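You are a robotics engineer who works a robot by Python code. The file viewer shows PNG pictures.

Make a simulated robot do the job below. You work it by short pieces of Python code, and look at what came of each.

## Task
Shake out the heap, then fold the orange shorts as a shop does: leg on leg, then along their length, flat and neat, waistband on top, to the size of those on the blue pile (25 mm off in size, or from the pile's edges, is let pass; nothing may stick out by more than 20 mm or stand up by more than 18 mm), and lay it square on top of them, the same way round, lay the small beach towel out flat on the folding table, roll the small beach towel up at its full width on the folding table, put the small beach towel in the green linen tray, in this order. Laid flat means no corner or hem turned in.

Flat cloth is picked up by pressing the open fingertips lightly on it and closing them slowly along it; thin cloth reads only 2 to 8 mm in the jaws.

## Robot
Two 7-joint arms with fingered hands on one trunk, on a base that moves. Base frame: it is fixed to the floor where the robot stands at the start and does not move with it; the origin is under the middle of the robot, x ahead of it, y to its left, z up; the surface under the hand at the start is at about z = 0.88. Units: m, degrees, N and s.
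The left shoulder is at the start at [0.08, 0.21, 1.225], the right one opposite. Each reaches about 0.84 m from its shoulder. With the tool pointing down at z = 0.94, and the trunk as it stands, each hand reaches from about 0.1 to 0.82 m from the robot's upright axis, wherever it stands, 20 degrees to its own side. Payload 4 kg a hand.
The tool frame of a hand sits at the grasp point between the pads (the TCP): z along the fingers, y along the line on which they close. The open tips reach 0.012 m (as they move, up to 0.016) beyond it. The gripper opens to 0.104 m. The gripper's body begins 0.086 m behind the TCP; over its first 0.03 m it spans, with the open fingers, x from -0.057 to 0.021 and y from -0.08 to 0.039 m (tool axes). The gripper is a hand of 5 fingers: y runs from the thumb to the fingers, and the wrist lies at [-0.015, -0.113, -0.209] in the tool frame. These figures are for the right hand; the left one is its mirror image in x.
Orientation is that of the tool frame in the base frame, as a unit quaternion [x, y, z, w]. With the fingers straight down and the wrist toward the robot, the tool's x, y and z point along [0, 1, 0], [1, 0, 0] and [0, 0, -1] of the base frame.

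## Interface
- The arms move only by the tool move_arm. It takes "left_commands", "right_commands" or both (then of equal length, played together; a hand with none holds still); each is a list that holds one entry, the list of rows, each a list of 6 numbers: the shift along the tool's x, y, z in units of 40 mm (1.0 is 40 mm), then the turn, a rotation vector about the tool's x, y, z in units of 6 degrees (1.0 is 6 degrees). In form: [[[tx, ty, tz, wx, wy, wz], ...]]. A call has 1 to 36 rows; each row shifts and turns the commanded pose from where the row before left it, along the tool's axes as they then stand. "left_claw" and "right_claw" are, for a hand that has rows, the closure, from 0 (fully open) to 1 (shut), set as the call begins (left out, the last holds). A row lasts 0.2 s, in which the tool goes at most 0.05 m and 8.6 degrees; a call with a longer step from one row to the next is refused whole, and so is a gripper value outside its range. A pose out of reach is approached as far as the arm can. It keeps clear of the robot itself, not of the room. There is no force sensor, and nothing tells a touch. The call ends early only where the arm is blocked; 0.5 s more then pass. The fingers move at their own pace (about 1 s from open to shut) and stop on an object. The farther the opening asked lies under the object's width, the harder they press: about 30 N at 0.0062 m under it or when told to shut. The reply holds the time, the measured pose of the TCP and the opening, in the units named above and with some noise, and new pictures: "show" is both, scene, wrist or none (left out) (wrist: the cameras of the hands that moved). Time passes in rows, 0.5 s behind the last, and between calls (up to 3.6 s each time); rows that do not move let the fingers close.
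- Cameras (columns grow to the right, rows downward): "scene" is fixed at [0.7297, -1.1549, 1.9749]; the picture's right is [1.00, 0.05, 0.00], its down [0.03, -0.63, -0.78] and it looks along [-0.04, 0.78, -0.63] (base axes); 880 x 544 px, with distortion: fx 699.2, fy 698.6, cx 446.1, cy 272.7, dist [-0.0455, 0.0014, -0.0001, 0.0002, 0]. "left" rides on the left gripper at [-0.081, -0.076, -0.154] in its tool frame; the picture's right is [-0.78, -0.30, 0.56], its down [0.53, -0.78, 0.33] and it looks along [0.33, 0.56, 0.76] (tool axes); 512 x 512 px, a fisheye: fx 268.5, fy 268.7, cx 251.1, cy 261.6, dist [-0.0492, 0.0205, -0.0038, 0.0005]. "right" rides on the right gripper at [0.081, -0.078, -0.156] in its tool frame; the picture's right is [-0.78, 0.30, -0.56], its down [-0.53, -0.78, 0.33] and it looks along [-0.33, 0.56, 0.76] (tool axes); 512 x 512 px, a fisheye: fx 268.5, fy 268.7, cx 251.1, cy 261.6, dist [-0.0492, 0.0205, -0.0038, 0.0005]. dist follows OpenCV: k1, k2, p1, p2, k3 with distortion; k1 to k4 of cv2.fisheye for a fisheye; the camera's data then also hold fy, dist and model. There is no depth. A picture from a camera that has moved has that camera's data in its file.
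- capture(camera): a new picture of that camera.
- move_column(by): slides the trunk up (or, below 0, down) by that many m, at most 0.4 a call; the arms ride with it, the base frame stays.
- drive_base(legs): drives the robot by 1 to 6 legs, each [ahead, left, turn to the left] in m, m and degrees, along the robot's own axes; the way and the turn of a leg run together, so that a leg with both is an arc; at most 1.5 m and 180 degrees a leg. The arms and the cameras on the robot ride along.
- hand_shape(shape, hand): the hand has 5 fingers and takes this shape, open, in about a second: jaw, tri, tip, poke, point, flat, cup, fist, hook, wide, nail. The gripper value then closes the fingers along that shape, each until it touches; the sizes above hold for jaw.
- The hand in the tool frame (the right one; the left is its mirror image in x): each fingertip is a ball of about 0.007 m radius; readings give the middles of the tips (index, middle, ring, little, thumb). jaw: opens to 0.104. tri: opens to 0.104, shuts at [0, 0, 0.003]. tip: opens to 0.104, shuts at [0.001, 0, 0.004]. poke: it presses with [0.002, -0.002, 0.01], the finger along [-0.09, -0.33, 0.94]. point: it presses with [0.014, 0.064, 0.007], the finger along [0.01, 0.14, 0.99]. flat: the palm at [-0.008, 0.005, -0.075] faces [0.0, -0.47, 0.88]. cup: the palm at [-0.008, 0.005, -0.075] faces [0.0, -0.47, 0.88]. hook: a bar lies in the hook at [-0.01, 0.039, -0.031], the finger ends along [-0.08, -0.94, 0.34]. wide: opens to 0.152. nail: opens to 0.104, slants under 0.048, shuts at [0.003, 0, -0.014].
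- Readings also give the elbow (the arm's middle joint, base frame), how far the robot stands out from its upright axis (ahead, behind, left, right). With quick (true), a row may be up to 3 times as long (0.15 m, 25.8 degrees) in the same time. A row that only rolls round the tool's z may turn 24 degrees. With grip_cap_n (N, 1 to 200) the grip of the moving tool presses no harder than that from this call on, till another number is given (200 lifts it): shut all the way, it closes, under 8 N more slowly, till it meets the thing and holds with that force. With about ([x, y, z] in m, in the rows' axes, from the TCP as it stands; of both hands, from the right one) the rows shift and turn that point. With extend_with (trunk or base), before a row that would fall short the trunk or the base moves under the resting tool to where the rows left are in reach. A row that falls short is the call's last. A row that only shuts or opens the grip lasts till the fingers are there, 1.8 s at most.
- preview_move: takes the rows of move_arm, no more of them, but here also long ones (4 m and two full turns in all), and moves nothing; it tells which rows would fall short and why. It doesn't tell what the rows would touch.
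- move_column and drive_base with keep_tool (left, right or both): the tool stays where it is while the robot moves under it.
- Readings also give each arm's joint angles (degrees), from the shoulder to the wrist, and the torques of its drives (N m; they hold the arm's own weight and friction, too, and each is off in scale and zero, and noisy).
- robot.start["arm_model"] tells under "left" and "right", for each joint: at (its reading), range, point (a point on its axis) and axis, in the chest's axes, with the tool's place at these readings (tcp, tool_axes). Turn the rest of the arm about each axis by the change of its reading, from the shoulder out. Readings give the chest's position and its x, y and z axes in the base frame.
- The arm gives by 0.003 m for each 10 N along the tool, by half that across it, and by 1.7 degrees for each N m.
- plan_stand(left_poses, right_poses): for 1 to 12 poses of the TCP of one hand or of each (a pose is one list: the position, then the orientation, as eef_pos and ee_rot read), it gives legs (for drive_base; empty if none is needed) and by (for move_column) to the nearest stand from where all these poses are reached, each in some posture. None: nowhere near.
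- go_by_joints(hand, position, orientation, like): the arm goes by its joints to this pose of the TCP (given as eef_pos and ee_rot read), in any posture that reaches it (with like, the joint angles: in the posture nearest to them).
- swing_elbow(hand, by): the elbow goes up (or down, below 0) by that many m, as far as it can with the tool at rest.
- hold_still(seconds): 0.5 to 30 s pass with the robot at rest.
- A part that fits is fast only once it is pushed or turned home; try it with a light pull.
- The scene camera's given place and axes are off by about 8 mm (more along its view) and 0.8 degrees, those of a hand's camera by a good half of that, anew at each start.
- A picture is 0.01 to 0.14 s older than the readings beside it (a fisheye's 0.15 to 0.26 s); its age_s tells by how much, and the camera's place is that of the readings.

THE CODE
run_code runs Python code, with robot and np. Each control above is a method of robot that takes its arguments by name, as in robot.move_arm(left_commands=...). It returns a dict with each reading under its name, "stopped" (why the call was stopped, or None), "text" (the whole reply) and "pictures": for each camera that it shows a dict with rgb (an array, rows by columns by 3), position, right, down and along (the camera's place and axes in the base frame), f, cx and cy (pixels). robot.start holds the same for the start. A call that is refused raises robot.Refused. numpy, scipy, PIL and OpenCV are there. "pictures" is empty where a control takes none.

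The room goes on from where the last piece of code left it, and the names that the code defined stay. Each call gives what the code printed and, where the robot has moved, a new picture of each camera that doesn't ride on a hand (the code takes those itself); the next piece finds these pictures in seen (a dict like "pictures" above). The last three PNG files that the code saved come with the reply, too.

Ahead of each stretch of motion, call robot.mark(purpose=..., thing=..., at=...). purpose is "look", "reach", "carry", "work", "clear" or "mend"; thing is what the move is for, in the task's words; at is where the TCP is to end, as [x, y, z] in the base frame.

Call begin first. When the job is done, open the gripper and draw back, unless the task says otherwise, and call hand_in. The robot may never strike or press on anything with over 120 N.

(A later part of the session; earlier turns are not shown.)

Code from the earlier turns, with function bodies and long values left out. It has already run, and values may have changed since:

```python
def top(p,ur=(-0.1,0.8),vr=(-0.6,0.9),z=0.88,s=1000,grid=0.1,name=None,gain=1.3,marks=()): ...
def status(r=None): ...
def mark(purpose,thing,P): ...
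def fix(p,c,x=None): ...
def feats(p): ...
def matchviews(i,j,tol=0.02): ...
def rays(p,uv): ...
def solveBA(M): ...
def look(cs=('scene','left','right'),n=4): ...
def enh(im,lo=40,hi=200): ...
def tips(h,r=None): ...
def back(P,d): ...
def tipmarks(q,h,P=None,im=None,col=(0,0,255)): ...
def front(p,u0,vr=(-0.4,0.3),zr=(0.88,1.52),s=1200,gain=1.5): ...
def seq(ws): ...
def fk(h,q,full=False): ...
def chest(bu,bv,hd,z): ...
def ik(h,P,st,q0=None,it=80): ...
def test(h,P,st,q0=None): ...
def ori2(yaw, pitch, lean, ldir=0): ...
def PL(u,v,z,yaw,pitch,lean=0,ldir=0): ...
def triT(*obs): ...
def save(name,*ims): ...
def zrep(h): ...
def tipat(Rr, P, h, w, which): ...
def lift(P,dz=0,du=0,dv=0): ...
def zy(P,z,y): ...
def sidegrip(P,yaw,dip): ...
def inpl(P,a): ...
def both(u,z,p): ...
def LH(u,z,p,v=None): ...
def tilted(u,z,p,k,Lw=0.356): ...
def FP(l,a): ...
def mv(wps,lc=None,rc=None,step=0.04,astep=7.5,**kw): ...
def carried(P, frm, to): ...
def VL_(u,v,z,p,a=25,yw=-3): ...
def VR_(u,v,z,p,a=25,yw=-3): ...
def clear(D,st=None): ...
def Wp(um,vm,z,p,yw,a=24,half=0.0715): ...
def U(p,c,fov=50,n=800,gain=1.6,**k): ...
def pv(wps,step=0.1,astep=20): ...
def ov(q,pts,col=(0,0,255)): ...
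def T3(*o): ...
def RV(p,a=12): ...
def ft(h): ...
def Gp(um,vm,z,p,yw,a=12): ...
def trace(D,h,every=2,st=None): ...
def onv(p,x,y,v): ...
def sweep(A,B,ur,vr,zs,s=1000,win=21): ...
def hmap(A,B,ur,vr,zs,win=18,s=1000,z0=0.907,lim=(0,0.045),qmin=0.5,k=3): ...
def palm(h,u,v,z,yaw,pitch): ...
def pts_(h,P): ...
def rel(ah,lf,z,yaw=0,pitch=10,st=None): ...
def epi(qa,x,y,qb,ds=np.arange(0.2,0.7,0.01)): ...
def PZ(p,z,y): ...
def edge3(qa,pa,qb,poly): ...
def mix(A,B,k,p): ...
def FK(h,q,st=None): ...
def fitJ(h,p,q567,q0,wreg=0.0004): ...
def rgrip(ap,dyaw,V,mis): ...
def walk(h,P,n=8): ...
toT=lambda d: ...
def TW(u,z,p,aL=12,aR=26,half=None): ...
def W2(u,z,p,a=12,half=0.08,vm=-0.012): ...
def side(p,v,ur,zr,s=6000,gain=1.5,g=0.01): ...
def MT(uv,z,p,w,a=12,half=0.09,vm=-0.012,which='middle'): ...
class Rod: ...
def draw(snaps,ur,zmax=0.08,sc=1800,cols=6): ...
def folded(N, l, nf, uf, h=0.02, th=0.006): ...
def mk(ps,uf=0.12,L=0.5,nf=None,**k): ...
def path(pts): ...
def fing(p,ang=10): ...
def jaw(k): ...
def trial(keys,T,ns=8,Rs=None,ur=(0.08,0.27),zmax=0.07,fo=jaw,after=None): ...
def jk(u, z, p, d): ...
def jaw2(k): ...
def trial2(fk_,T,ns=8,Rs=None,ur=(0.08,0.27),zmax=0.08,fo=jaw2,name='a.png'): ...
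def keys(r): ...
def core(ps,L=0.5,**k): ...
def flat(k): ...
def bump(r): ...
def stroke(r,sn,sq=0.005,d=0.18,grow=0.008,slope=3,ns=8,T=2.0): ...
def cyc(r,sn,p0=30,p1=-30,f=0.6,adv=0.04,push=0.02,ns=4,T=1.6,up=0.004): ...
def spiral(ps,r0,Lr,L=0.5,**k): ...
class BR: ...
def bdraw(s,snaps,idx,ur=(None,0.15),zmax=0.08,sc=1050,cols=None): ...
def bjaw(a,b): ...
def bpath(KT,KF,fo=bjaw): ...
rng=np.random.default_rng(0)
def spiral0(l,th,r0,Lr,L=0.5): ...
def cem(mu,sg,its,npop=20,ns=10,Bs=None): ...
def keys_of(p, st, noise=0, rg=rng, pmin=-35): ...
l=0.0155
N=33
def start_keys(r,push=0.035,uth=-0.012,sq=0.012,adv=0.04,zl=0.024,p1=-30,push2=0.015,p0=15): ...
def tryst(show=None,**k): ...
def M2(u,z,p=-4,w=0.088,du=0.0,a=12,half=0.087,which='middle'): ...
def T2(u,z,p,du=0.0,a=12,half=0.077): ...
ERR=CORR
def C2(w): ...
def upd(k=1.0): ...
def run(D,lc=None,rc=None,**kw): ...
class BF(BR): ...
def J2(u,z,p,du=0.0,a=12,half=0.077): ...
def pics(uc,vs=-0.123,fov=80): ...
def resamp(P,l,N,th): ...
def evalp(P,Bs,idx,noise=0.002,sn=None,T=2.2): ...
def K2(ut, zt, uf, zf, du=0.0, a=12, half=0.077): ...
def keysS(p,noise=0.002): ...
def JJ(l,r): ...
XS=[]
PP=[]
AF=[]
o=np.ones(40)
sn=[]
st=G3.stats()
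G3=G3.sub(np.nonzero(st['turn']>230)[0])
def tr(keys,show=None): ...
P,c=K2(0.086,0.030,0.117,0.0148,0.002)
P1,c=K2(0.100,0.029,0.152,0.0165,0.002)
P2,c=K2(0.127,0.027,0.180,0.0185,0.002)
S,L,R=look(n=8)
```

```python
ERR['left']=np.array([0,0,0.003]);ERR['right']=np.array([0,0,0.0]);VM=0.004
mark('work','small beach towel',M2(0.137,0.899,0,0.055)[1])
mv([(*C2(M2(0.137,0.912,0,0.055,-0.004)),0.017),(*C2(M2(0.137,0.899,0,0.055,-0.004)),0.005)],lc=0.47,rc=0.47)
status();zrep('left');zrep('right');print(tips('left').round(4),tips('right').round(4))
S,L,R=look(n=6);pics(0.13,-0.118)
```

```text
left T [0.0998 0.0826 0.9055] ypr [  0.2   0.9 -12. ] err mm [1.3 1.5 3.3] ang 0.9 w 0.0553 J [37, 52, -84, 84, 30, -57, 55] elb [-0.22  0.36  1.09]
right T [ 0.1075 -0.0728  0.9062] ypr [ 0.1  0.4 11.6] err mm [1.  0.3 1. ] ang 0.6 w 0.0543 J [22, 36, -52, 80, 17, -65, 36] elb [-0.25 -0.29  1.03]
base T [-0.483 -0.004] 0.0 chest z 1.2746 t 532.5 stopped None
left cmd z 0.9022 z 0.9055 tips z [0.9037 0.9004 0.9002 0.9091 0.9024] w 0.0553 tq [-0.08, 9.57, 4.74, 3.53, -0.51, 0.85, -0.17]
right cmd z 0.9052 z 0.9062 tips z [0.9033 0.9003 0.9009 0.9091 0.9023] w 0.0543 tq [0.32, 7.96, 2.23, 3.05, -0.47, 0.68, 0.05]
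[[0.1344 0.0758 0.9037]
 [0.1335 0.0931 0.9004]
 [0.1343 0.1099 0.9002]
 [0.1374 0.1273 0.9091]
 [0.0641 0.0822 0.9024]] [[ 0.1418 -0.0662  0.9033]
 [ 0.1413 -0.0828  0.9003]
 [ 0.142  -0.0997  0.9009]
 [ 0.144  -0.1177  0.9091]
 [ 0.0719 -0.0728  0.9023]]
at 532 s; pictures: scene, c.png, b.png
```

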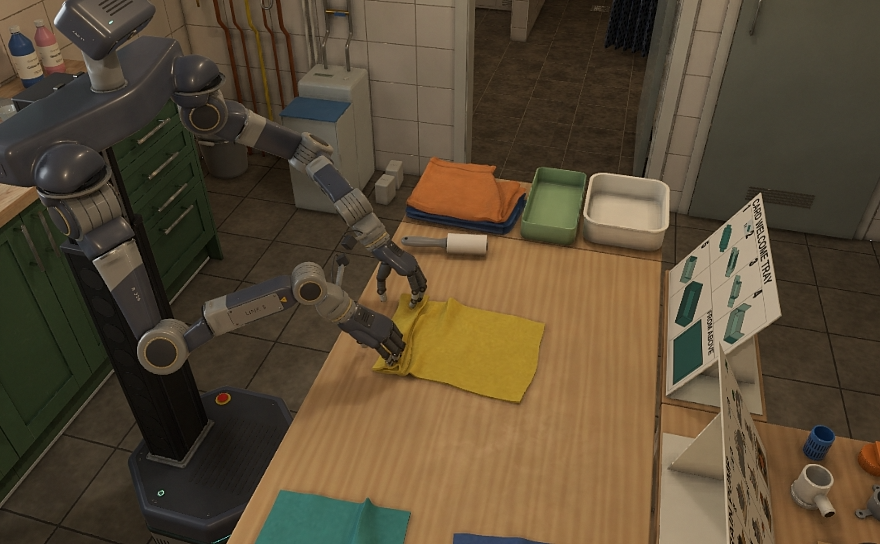

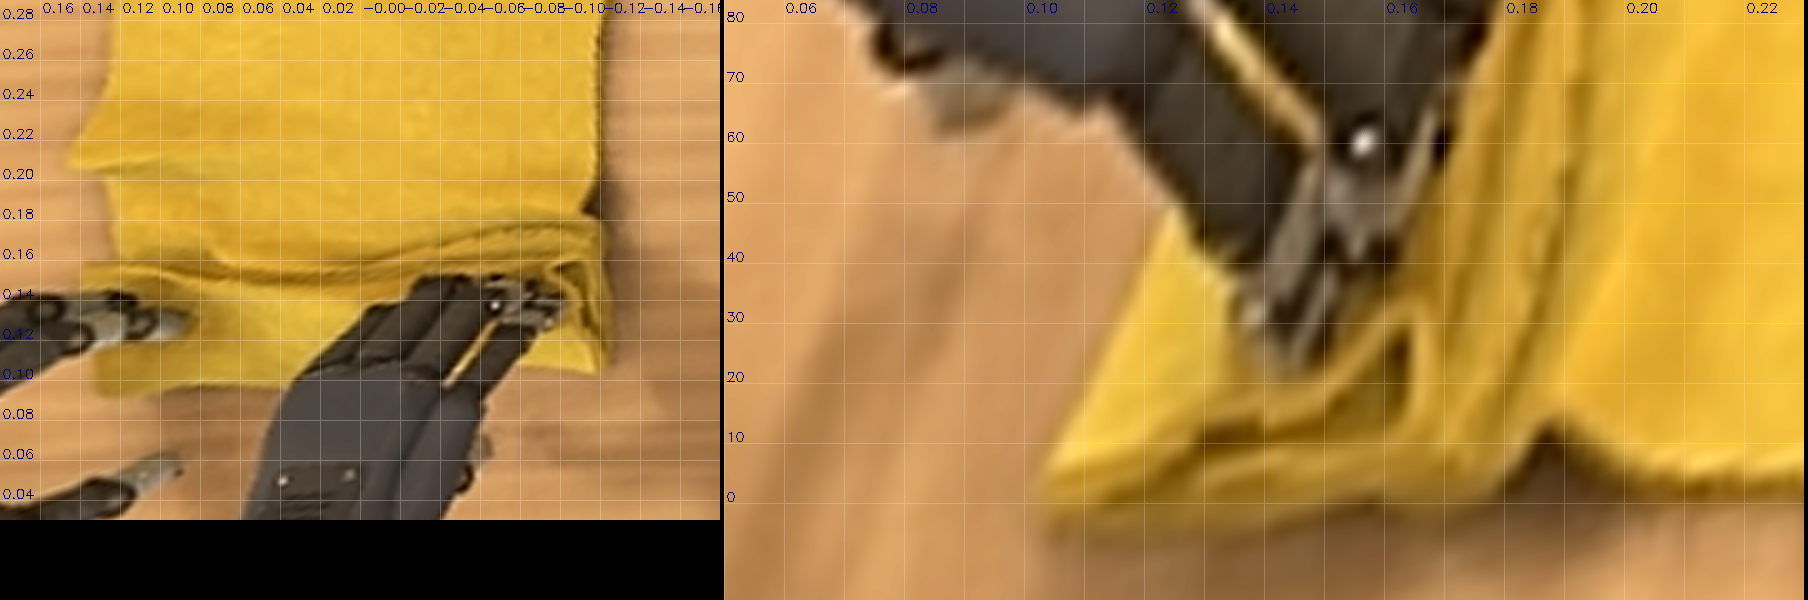

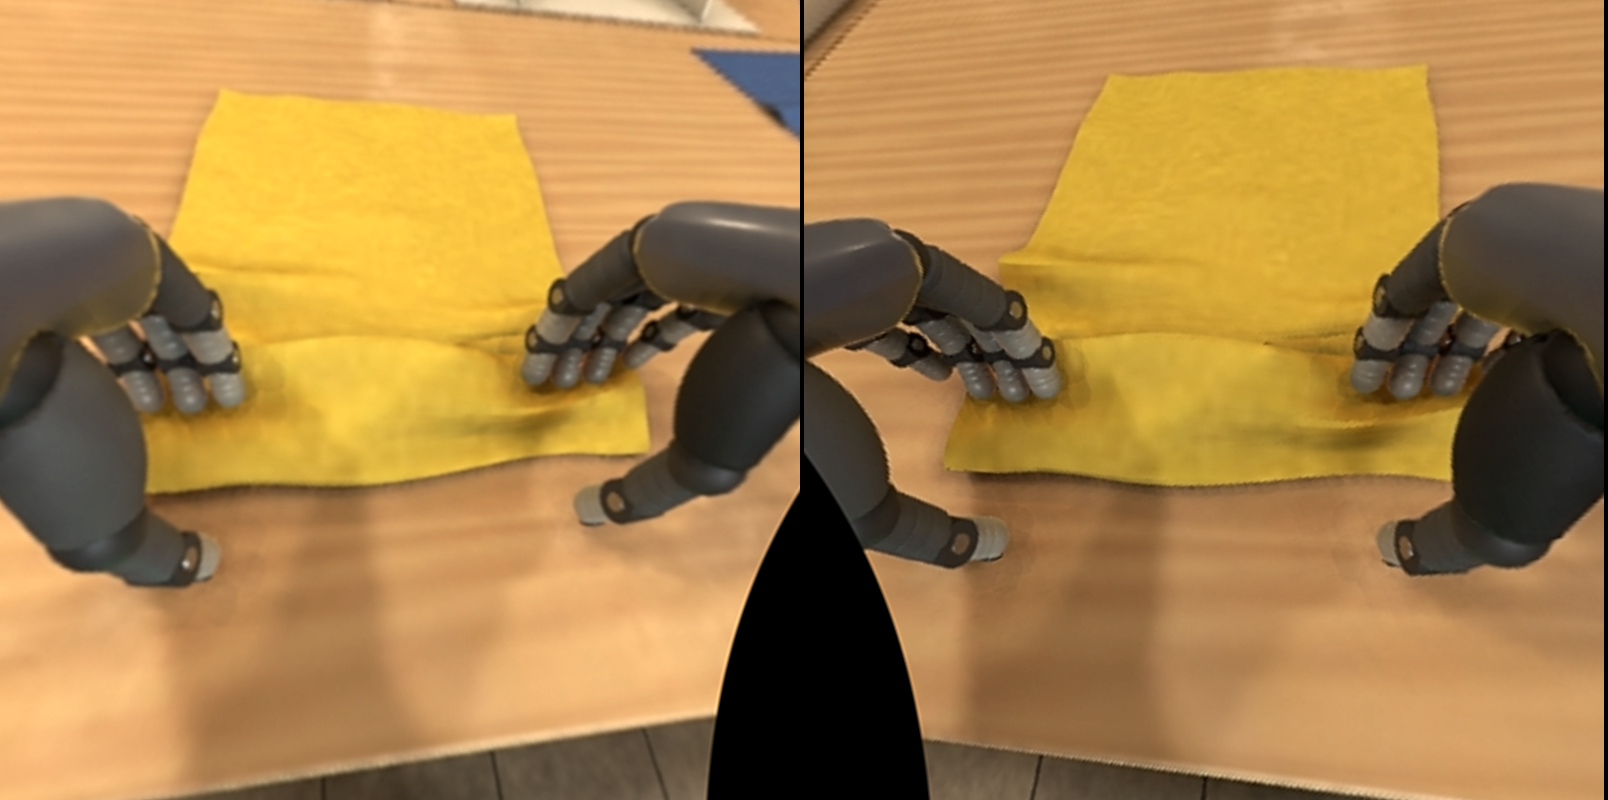

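```python
mv([(*C2(M2(0.137,0.8958,0,0.055,-0.004)),0.004),(*C2(M2(0.065,0.8958,2,0.055,-0.002)),0.012)])
zrep('left');zrep('right');print(tips('left').round(4),tips('right').round(4))
S,L,R=look(n=6);pics(0.07,-0.118);save('a.png',top(S,(-0.05,0.5),(-0.18,0.18),0.886,1400,0.05,gain=1.4))
```

```text
left cmd z 0.8978 z 0.9023 tips z [0.9019 0.8981 0.8982 0.9074 0.8978] w 0.056 tq [-0.83, 6.76, 3.51, 3.64, 0.02, 0.39, -0.22]
right cmd z 0.9008 z 0.903 tips z [0.9017 0.8986 0.8993 0.9075 0.8977] w 0.0554 tq [-0.8, 4.83, 1.43, 2.79, -0.01, 0.04, 0.07]
[[ 0.0638  0.0768  0.9019]
 [ 0.064   0.0935  0.8981]
 [ 0.0645  0.1098  0.8982]
 [ 0.0668  0.1282  0.9074]
 [-0.0064  0.0833  0.8978]] [[ 0.0696 -0.0678  0.9017]
 [ 0.069  -0.0846  0.8986]
 [ 0.0689 -0.1016  0.8993]
 [ 0.0705 -0.1191  0.9075]
 [-0.0014 -0.0743  0.8977]]
at 535 s; pictures: scene, c.png, b.png, a.png
```

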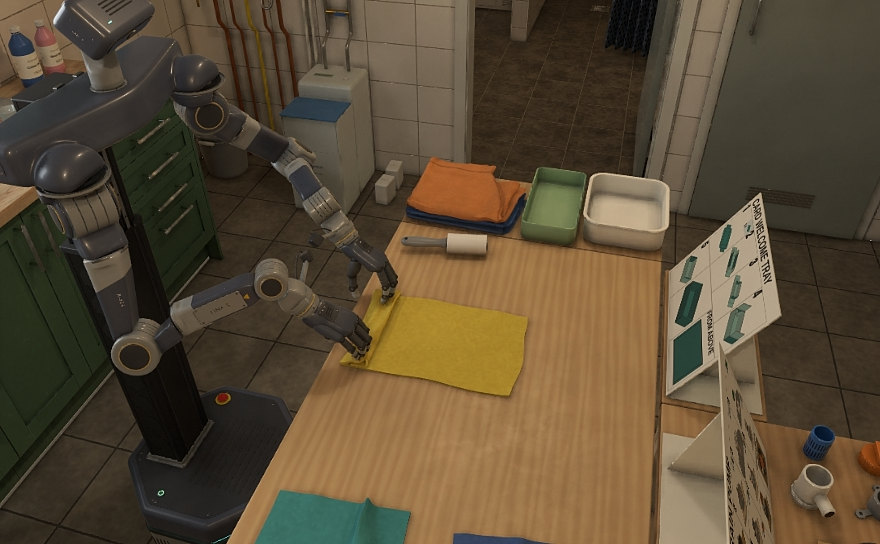

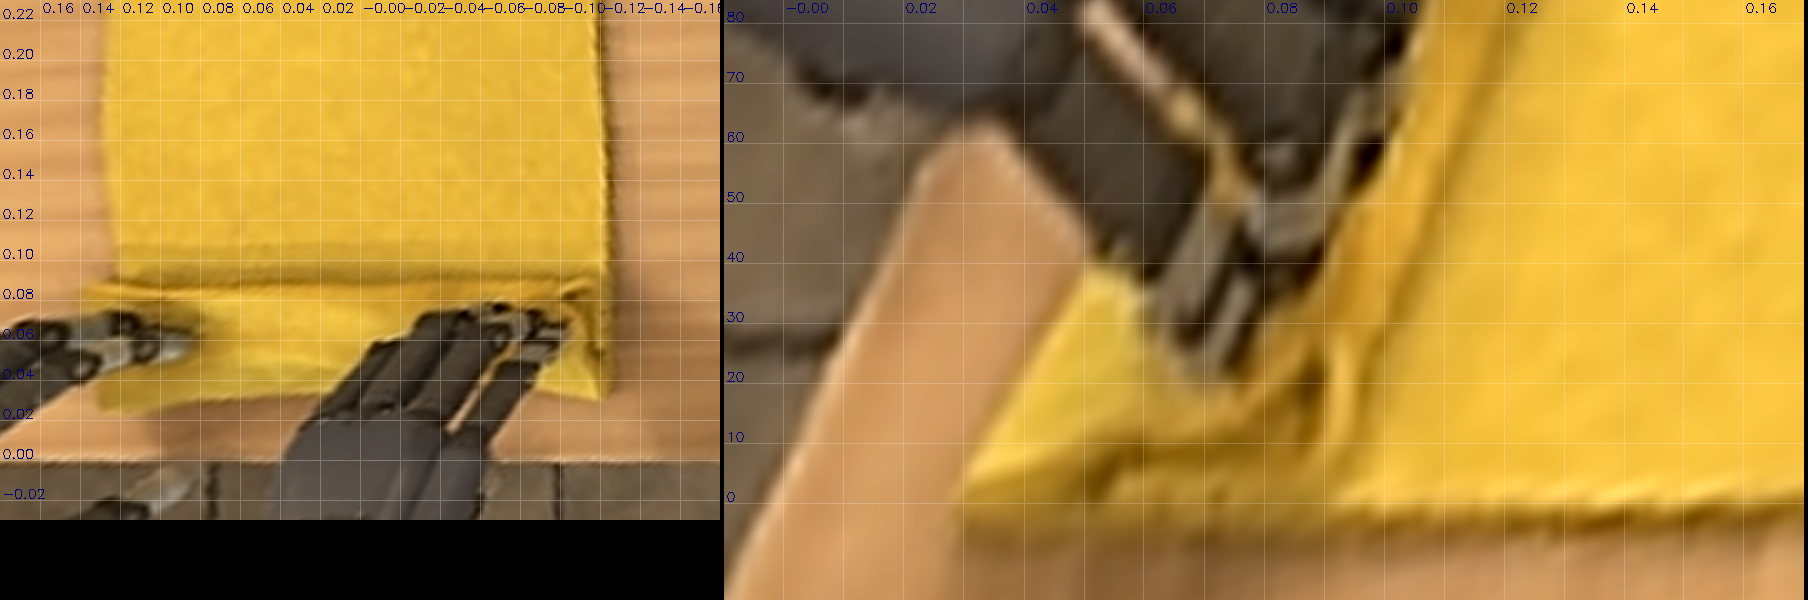

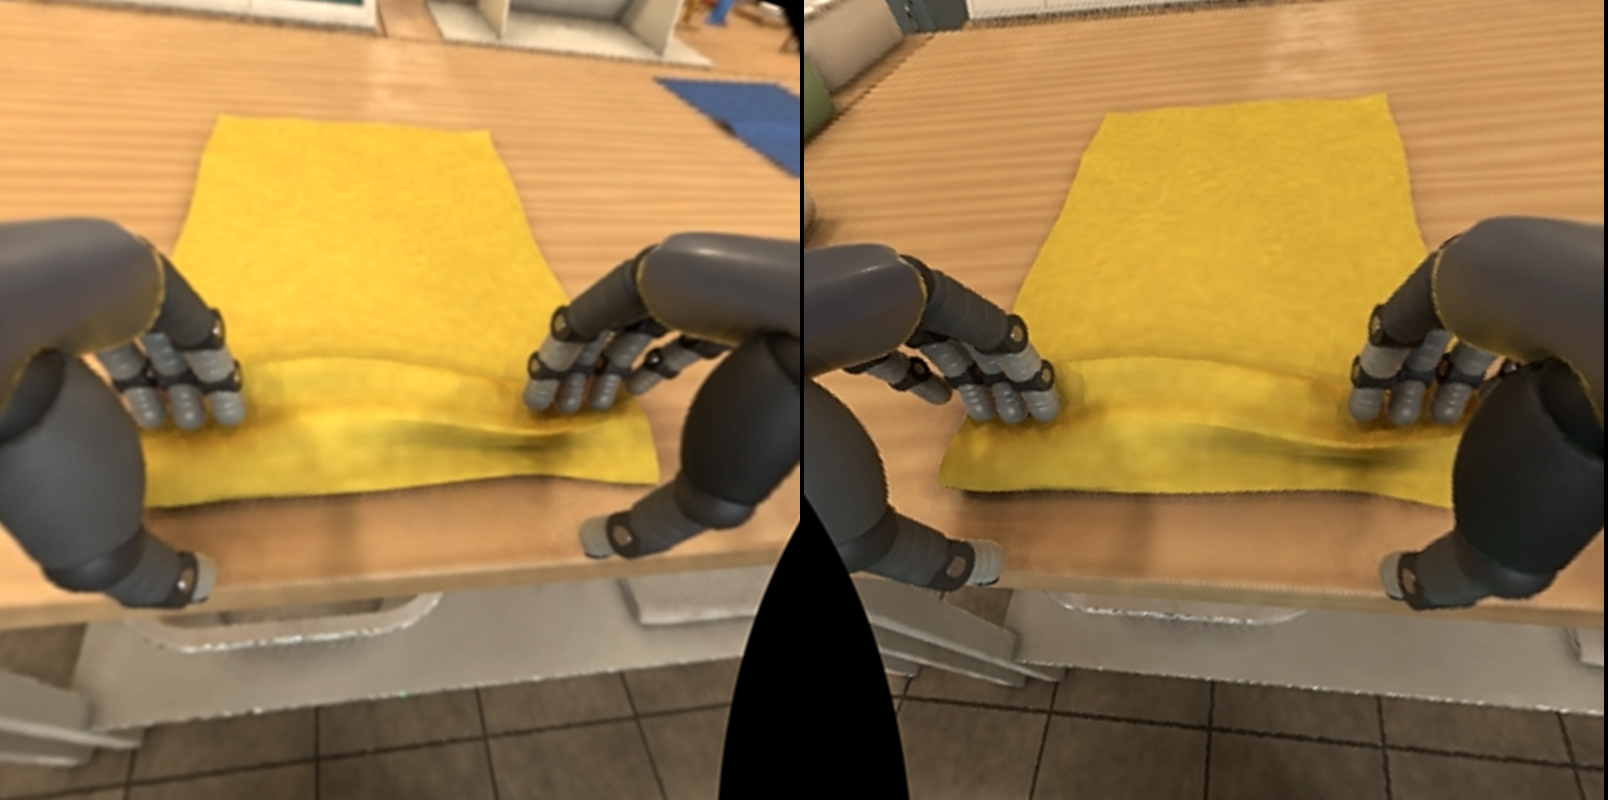

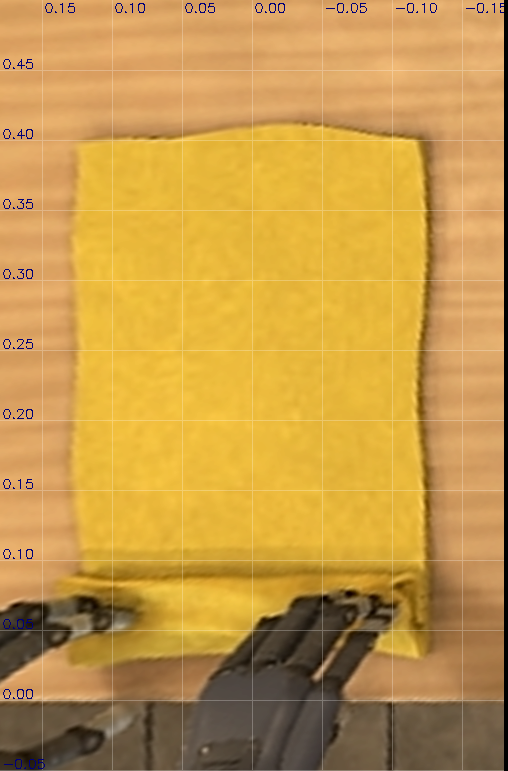

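```python
zz=0.8962;w=0.055
mark('reach','small beach towel',M2(0.003,zz,42,0.02)[1])
mv([(*C2(M2(0.042,zz,10,w,-0.001)),0.012),(*C2(M2(0.022,zz,24,w)),0.01),(*C2(M2(0.004,zz,41,w)),0.008)],astep=5)
status();print(tips('left').round(4),tips('right').round(4))
S,L,R=look(n=6)
def pics0():
    save('c.png',top(S,(-0.08,0.18),(-0.18,0.18),0.886,2000,0.02,gain=1.4),side(S,-0.12,(-0.07,0.11),(0.85,0.96)))
    save('b.png',U(L,(0.0,0.0,0.89),fov=75,n=800,gain=1.3),U(R,(0.0,0.0,0.89),fov=75,n=800,gain=1.3))
pics0()
```

```text
left T [-0.0245  0.0833  0.8781] ypr [  0.5  41.8 -12.3] err mm [1.6 2.2 2.9] ang 0.8 w 0.0567 J [84, 34, -144, 98, -74, -47, 116] elb [-0.39  0.39  1.04]
right T [-0.0272 -0.0734  0.8792] ypr [ 0.7 41.4 11.1] err mm [-1.1 -0.4  1. ] ang 0.8 w 0.0553 J [16, -24, -26, 98, 6, 3, -8] elb [-0.54 -0.18  1.01]
base T [-0.483 -0.004] 0.0 chest z 1.2745 t 537.1 stopped None
[[ 0.0028  0.0767  0.8994]
 [ 0.0052  0.0935  0.8965]
 [ 0.006   0.1102  0.8969]
 [ 0.0015  0.1281  0.9053]
 [-0.0495  0.0829  0.8524]] [[ 0.0012 -0.0668  0.9004]
 [ 0.0028 -0.0836  0.8976]
 [ 0.0023 -0.0994  0.898 ]
 [-0.0014 -0.118   0.9056]
 [-0.0515 -0.0737  0.8528]]
at 537 s; pictures: scene, c.png, b.png
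```

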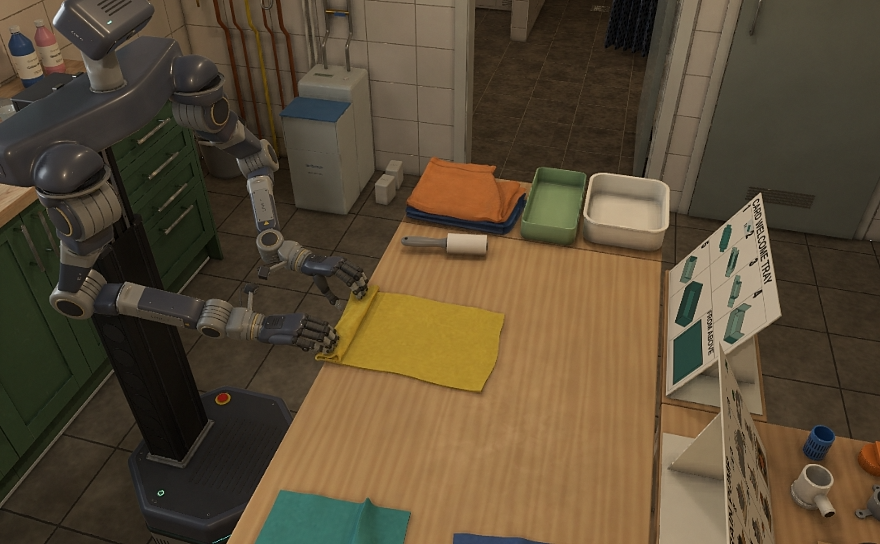

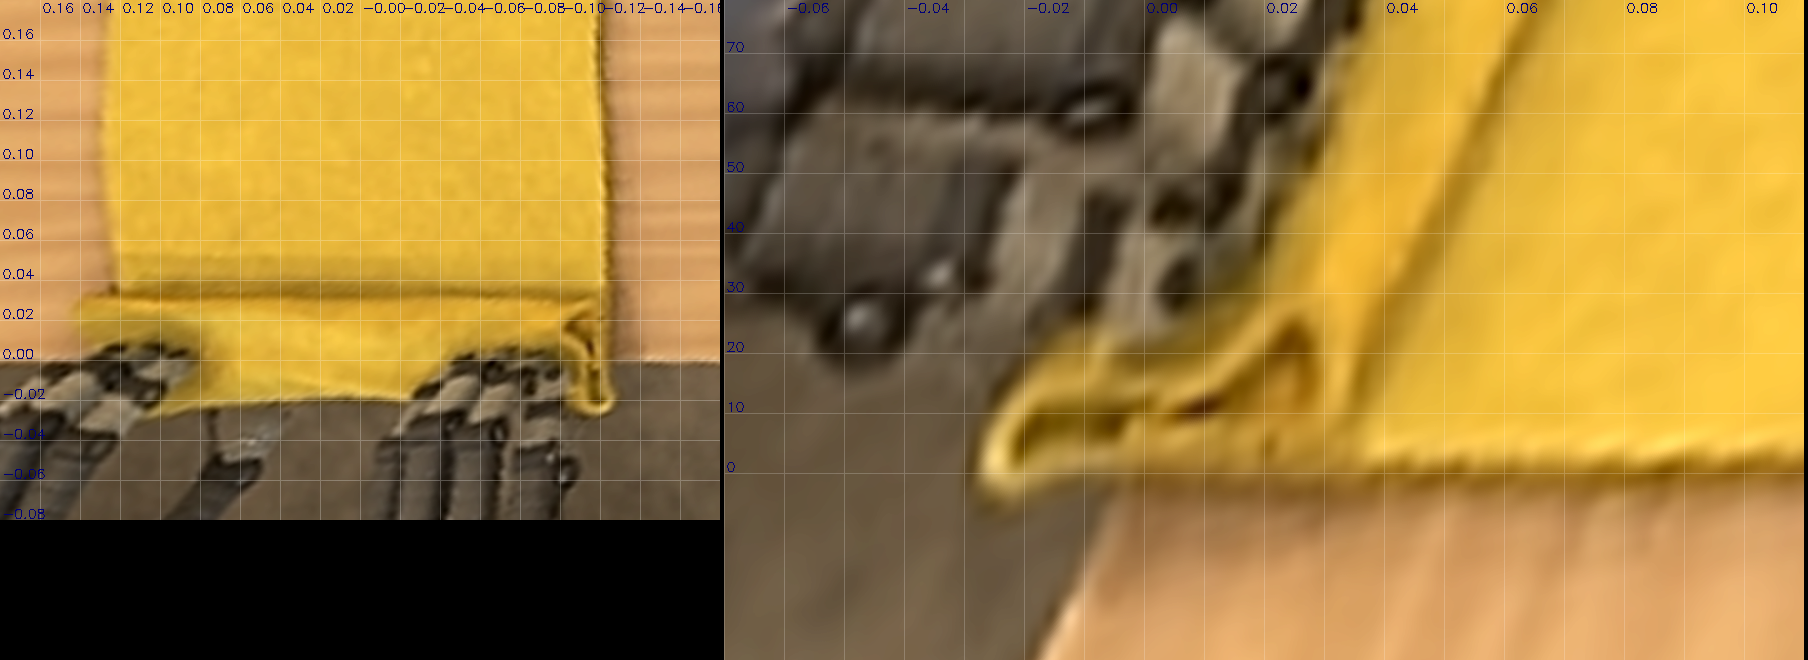

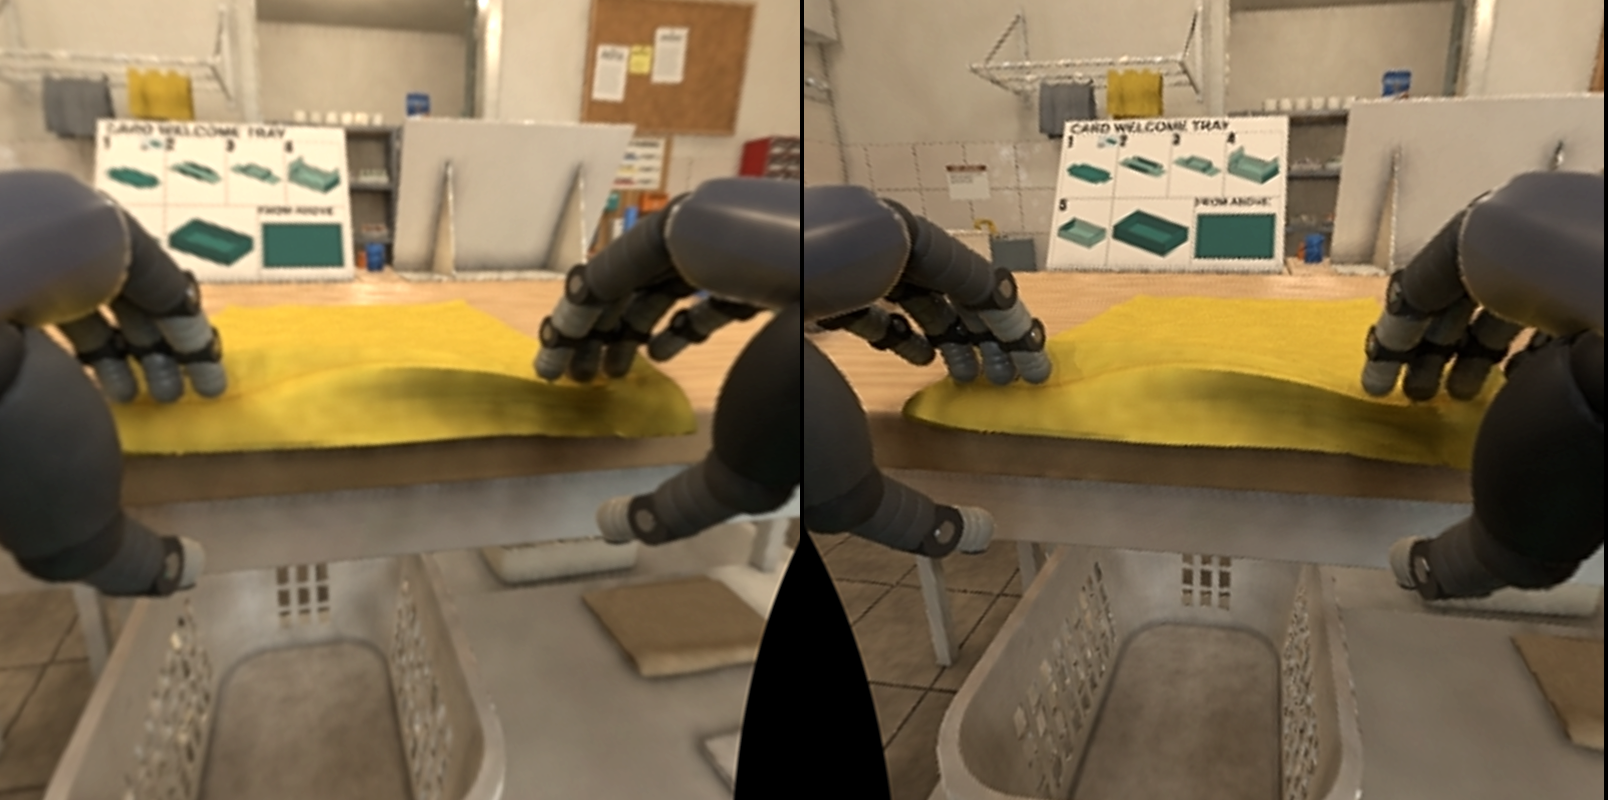

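```python
wp=C2(M2(0.003,0.8965,41,0.009))
mv([(*wp,0.012),wp,wp],lc=0.92,rc=0.92)
status();print(tips('left').round(4),tips('right').round(4))
S,L,R=look(n=6);pics0()
```

```text
left T [-0.0078  0.0822  0.8943] ypr [  0.3  41.7 -12.4] err mm [1.9 1.1 3.7] ang 0.8 w 0.0104 J [83, 34, -139, 100, -69, -44, 112] elb [-0.39  0.38  1.03]
right T [-0.0104 -0.076   0.8958] ypr [ 0.7 41.5 11. ] err mm [-0.7 -2.9  2.2] ang 0.9 w 0.0091 J [21, -22, -30, 100, 6, -1, -9] elb [-0.52 -0.18  1.  ]
base T [-0.483 -0.004] 0.0 chest z 1.2746 t 538.4 stopped None
[[ 0.0017  0.0761  0.9   ]
 [ 0.0054  0.0927  0.8976]
 [ 0.0054  0.1102  0.8954]
 [-0.0022  0.1262  0.9031]
 [-0.0128  0.0809  0.8872]] [[-0.0032 -0.0696  0.8994]
 [ 0.0013 -0.0857  0.899 ]
 [ 0.0033 -0.1032  0.8978]
 [-0.0065 -0.1198  0.9039]
 [-0.0157 -0.0757  0.8876]]
at 539 s; pictures: scene, c.png, b.png
```

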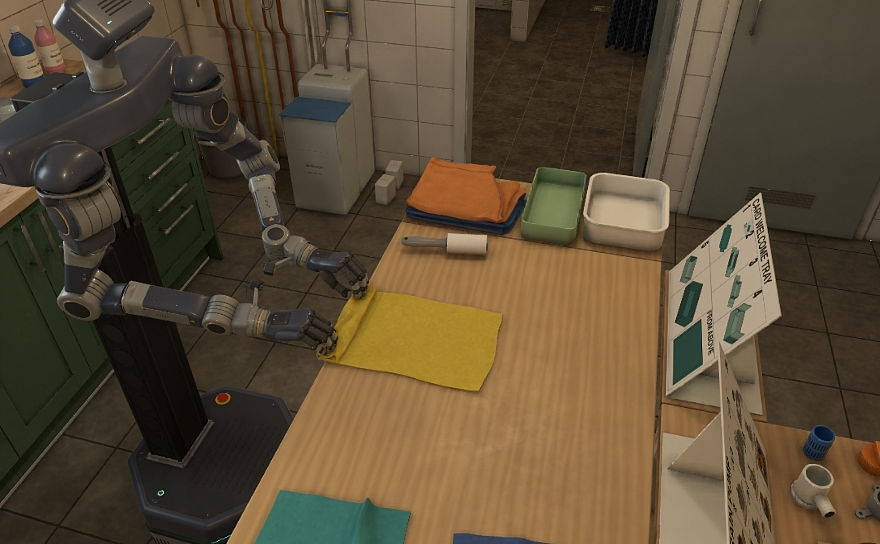

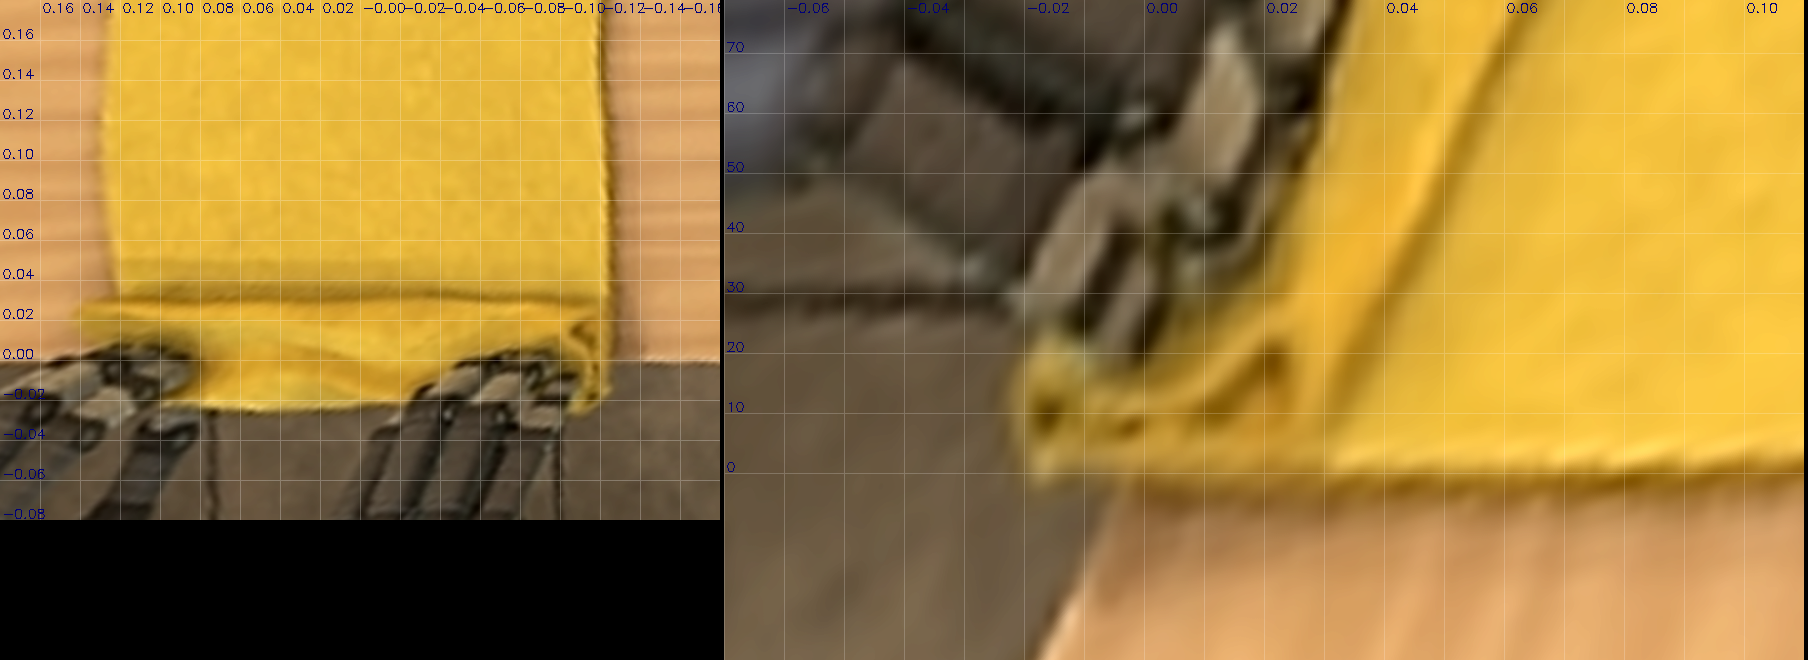

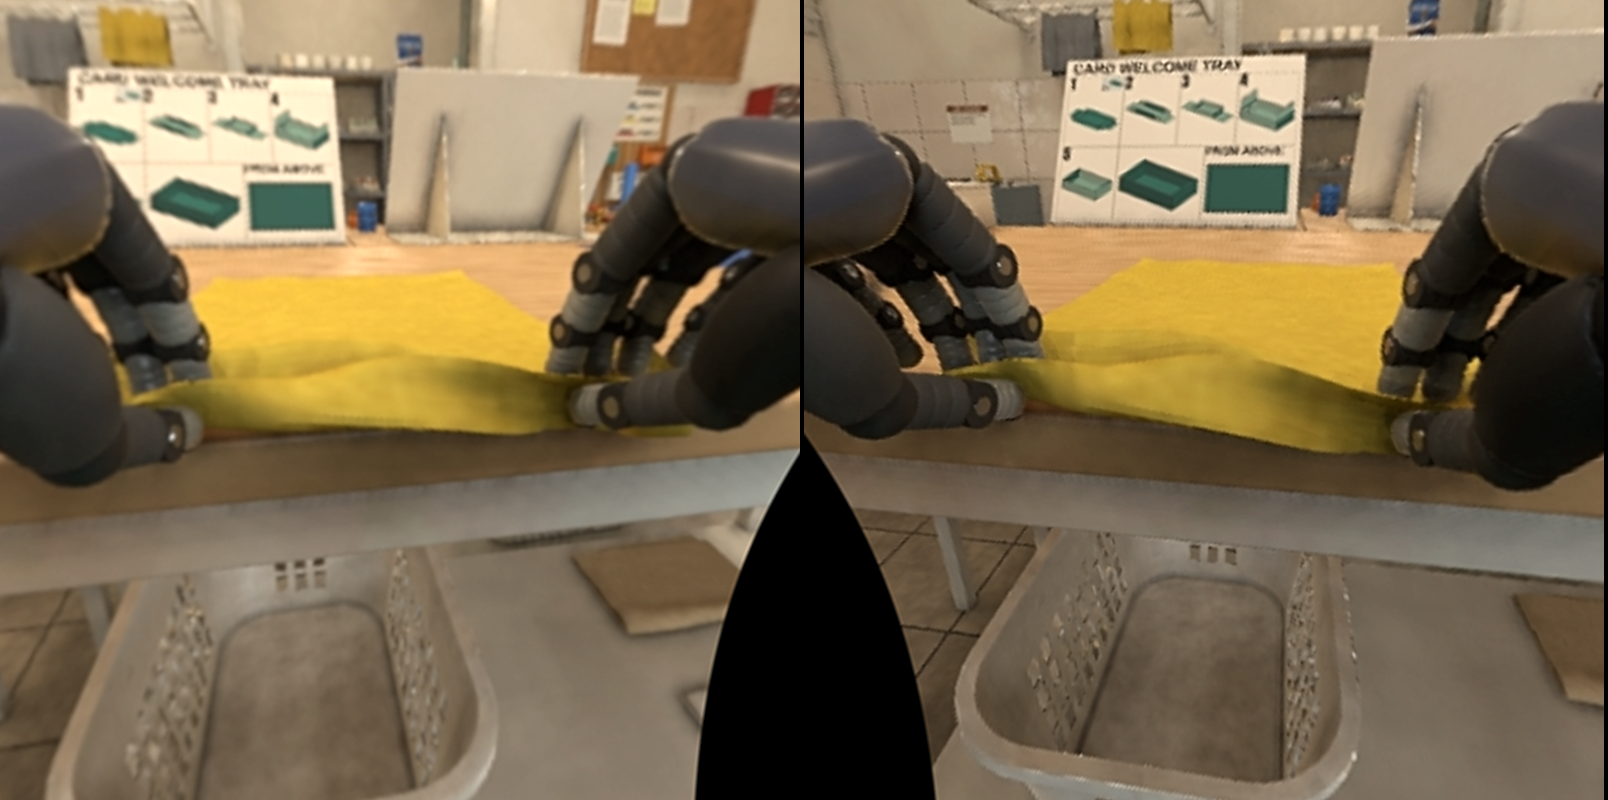

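```python
ERR['left']=np.array([0,0,0.003]);ERR['right']=np.array([0,0,0.0005])
mark('work','small beach towel',J2(0.078,0.031,-33)[1])
mv([(*J2(-0.003,0.025,33),0.013),(*J2(0.012,0.040,20),0.013),(*J2(0.035,0.047,3),0.013),(*J2(0.059,0.043,-15),0.013),(*J2(0.078,0.031,-33),0.012)],astep=7)
print(tips('left').round(4),tips('right').round(4))
S,L,R=look(n=6);pics(0.07,-0.12)
```

```text
[[0.0865 0.0778 0.9075]
 [0.0835 0.0943 0.9056]
 [0.0819 0.111  0.9069]
 [0.0857 0.1279 0.9144]
 [0.0682 0.0841 0.919 ]] [[ 0.0832 -0.0683  0.909 ]
 [ 0.0821 -0.0855  0.9063]
 [ 0.0873 -0.1026  0.9041]
 [ 0.0832 -0.1197  0.9165]
 [ 0.0676 -0.0752  0.9201]]
at 542 s; pictures: scene, c.png, b.png
```

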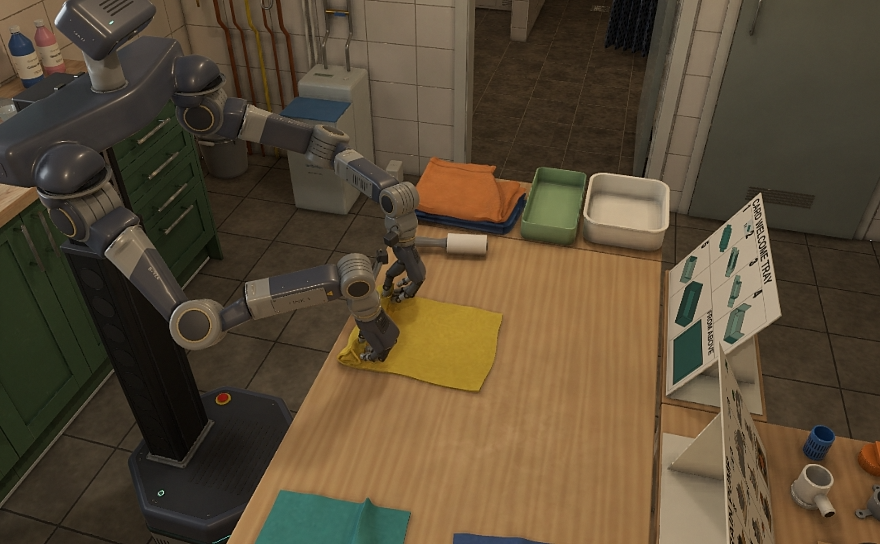

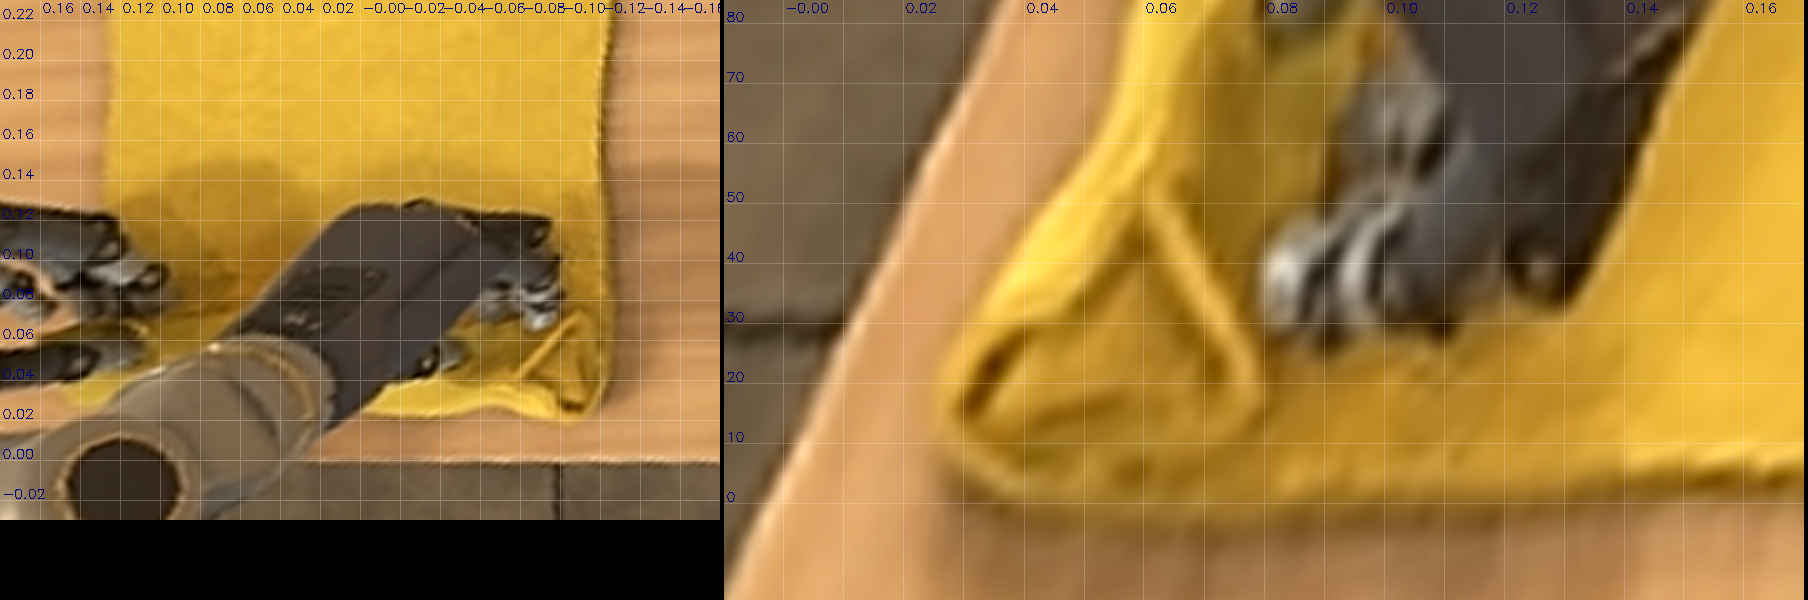

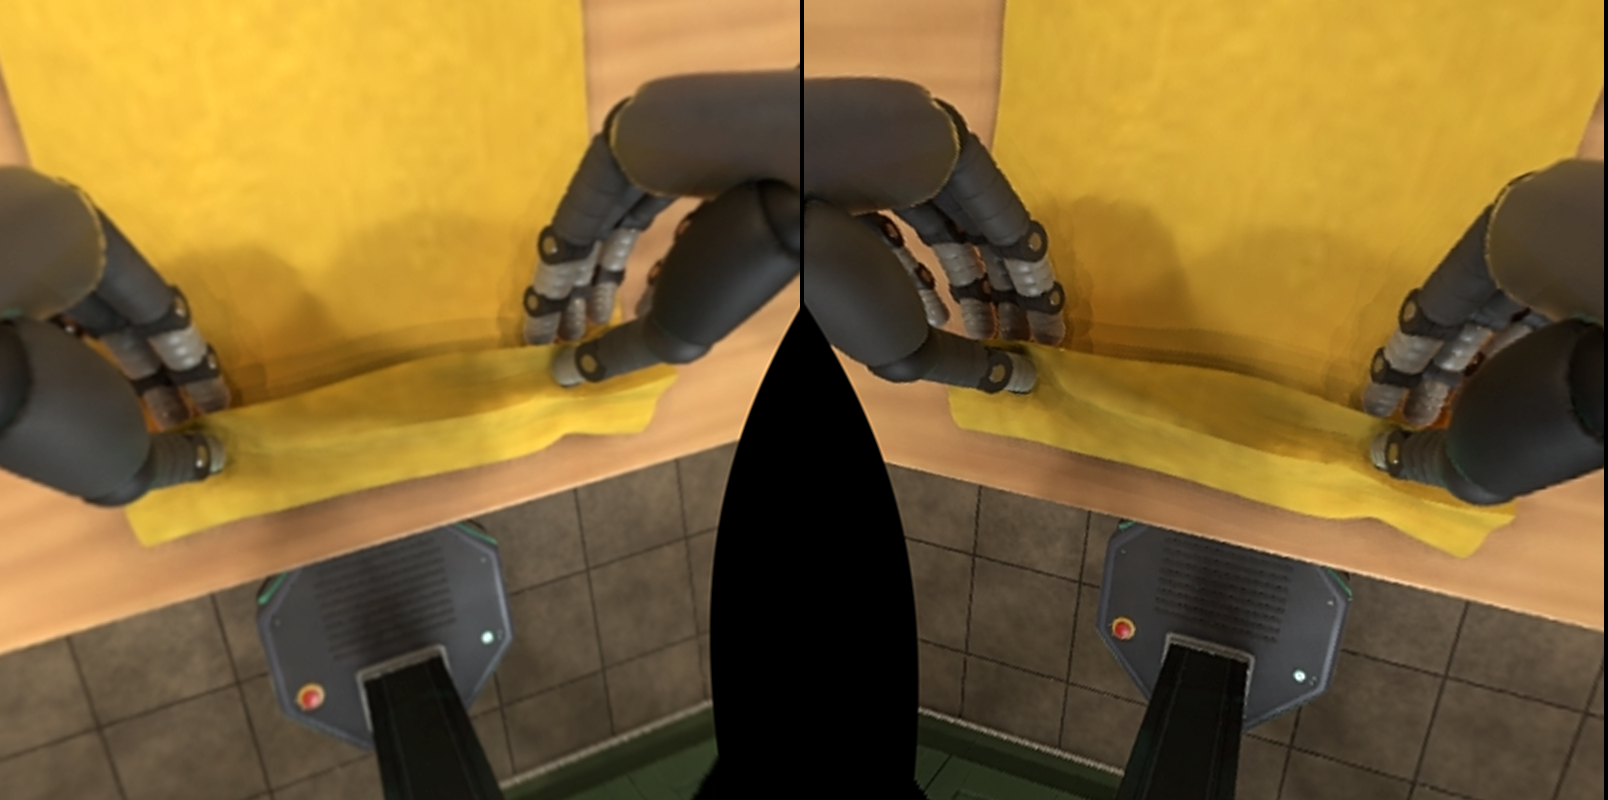

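```python
mv([(*J2(0.091,0.027,-36),0.007)])
P1,c=K2(0.084,0.036,0.135,0.019);P2,c=K2(0.094,0.035,0.148,0.027);mv([(*P1,0.02),(*P2,0.008)],lc=c,rc=c,astep=8.4)
print(tips('left').round(4),tips('right').round(4))
S,L,R=look(n=6);pics(0.07,-0.12)
```

```text
[[0.1493 0.0765 0.9127]
 [0.1492 0.0933 0.9092]
 [0.15   0.1108 0.909 ]
 [0.1535 0.1266 0.9179]
 [0.0959 0.0827 0.9157]] [[ 0.1483 -0.0657  0.9106]
 [ 0.1481 -0.0829  0.9075]
 [ 0.149  -0.0983  0.9085]
 [ 0.1514 -0.1152  0.9166]
 [ 0.0934 -0.0705  0.9153]]
at 545 s; pictures: scene, c.png, b.png
```

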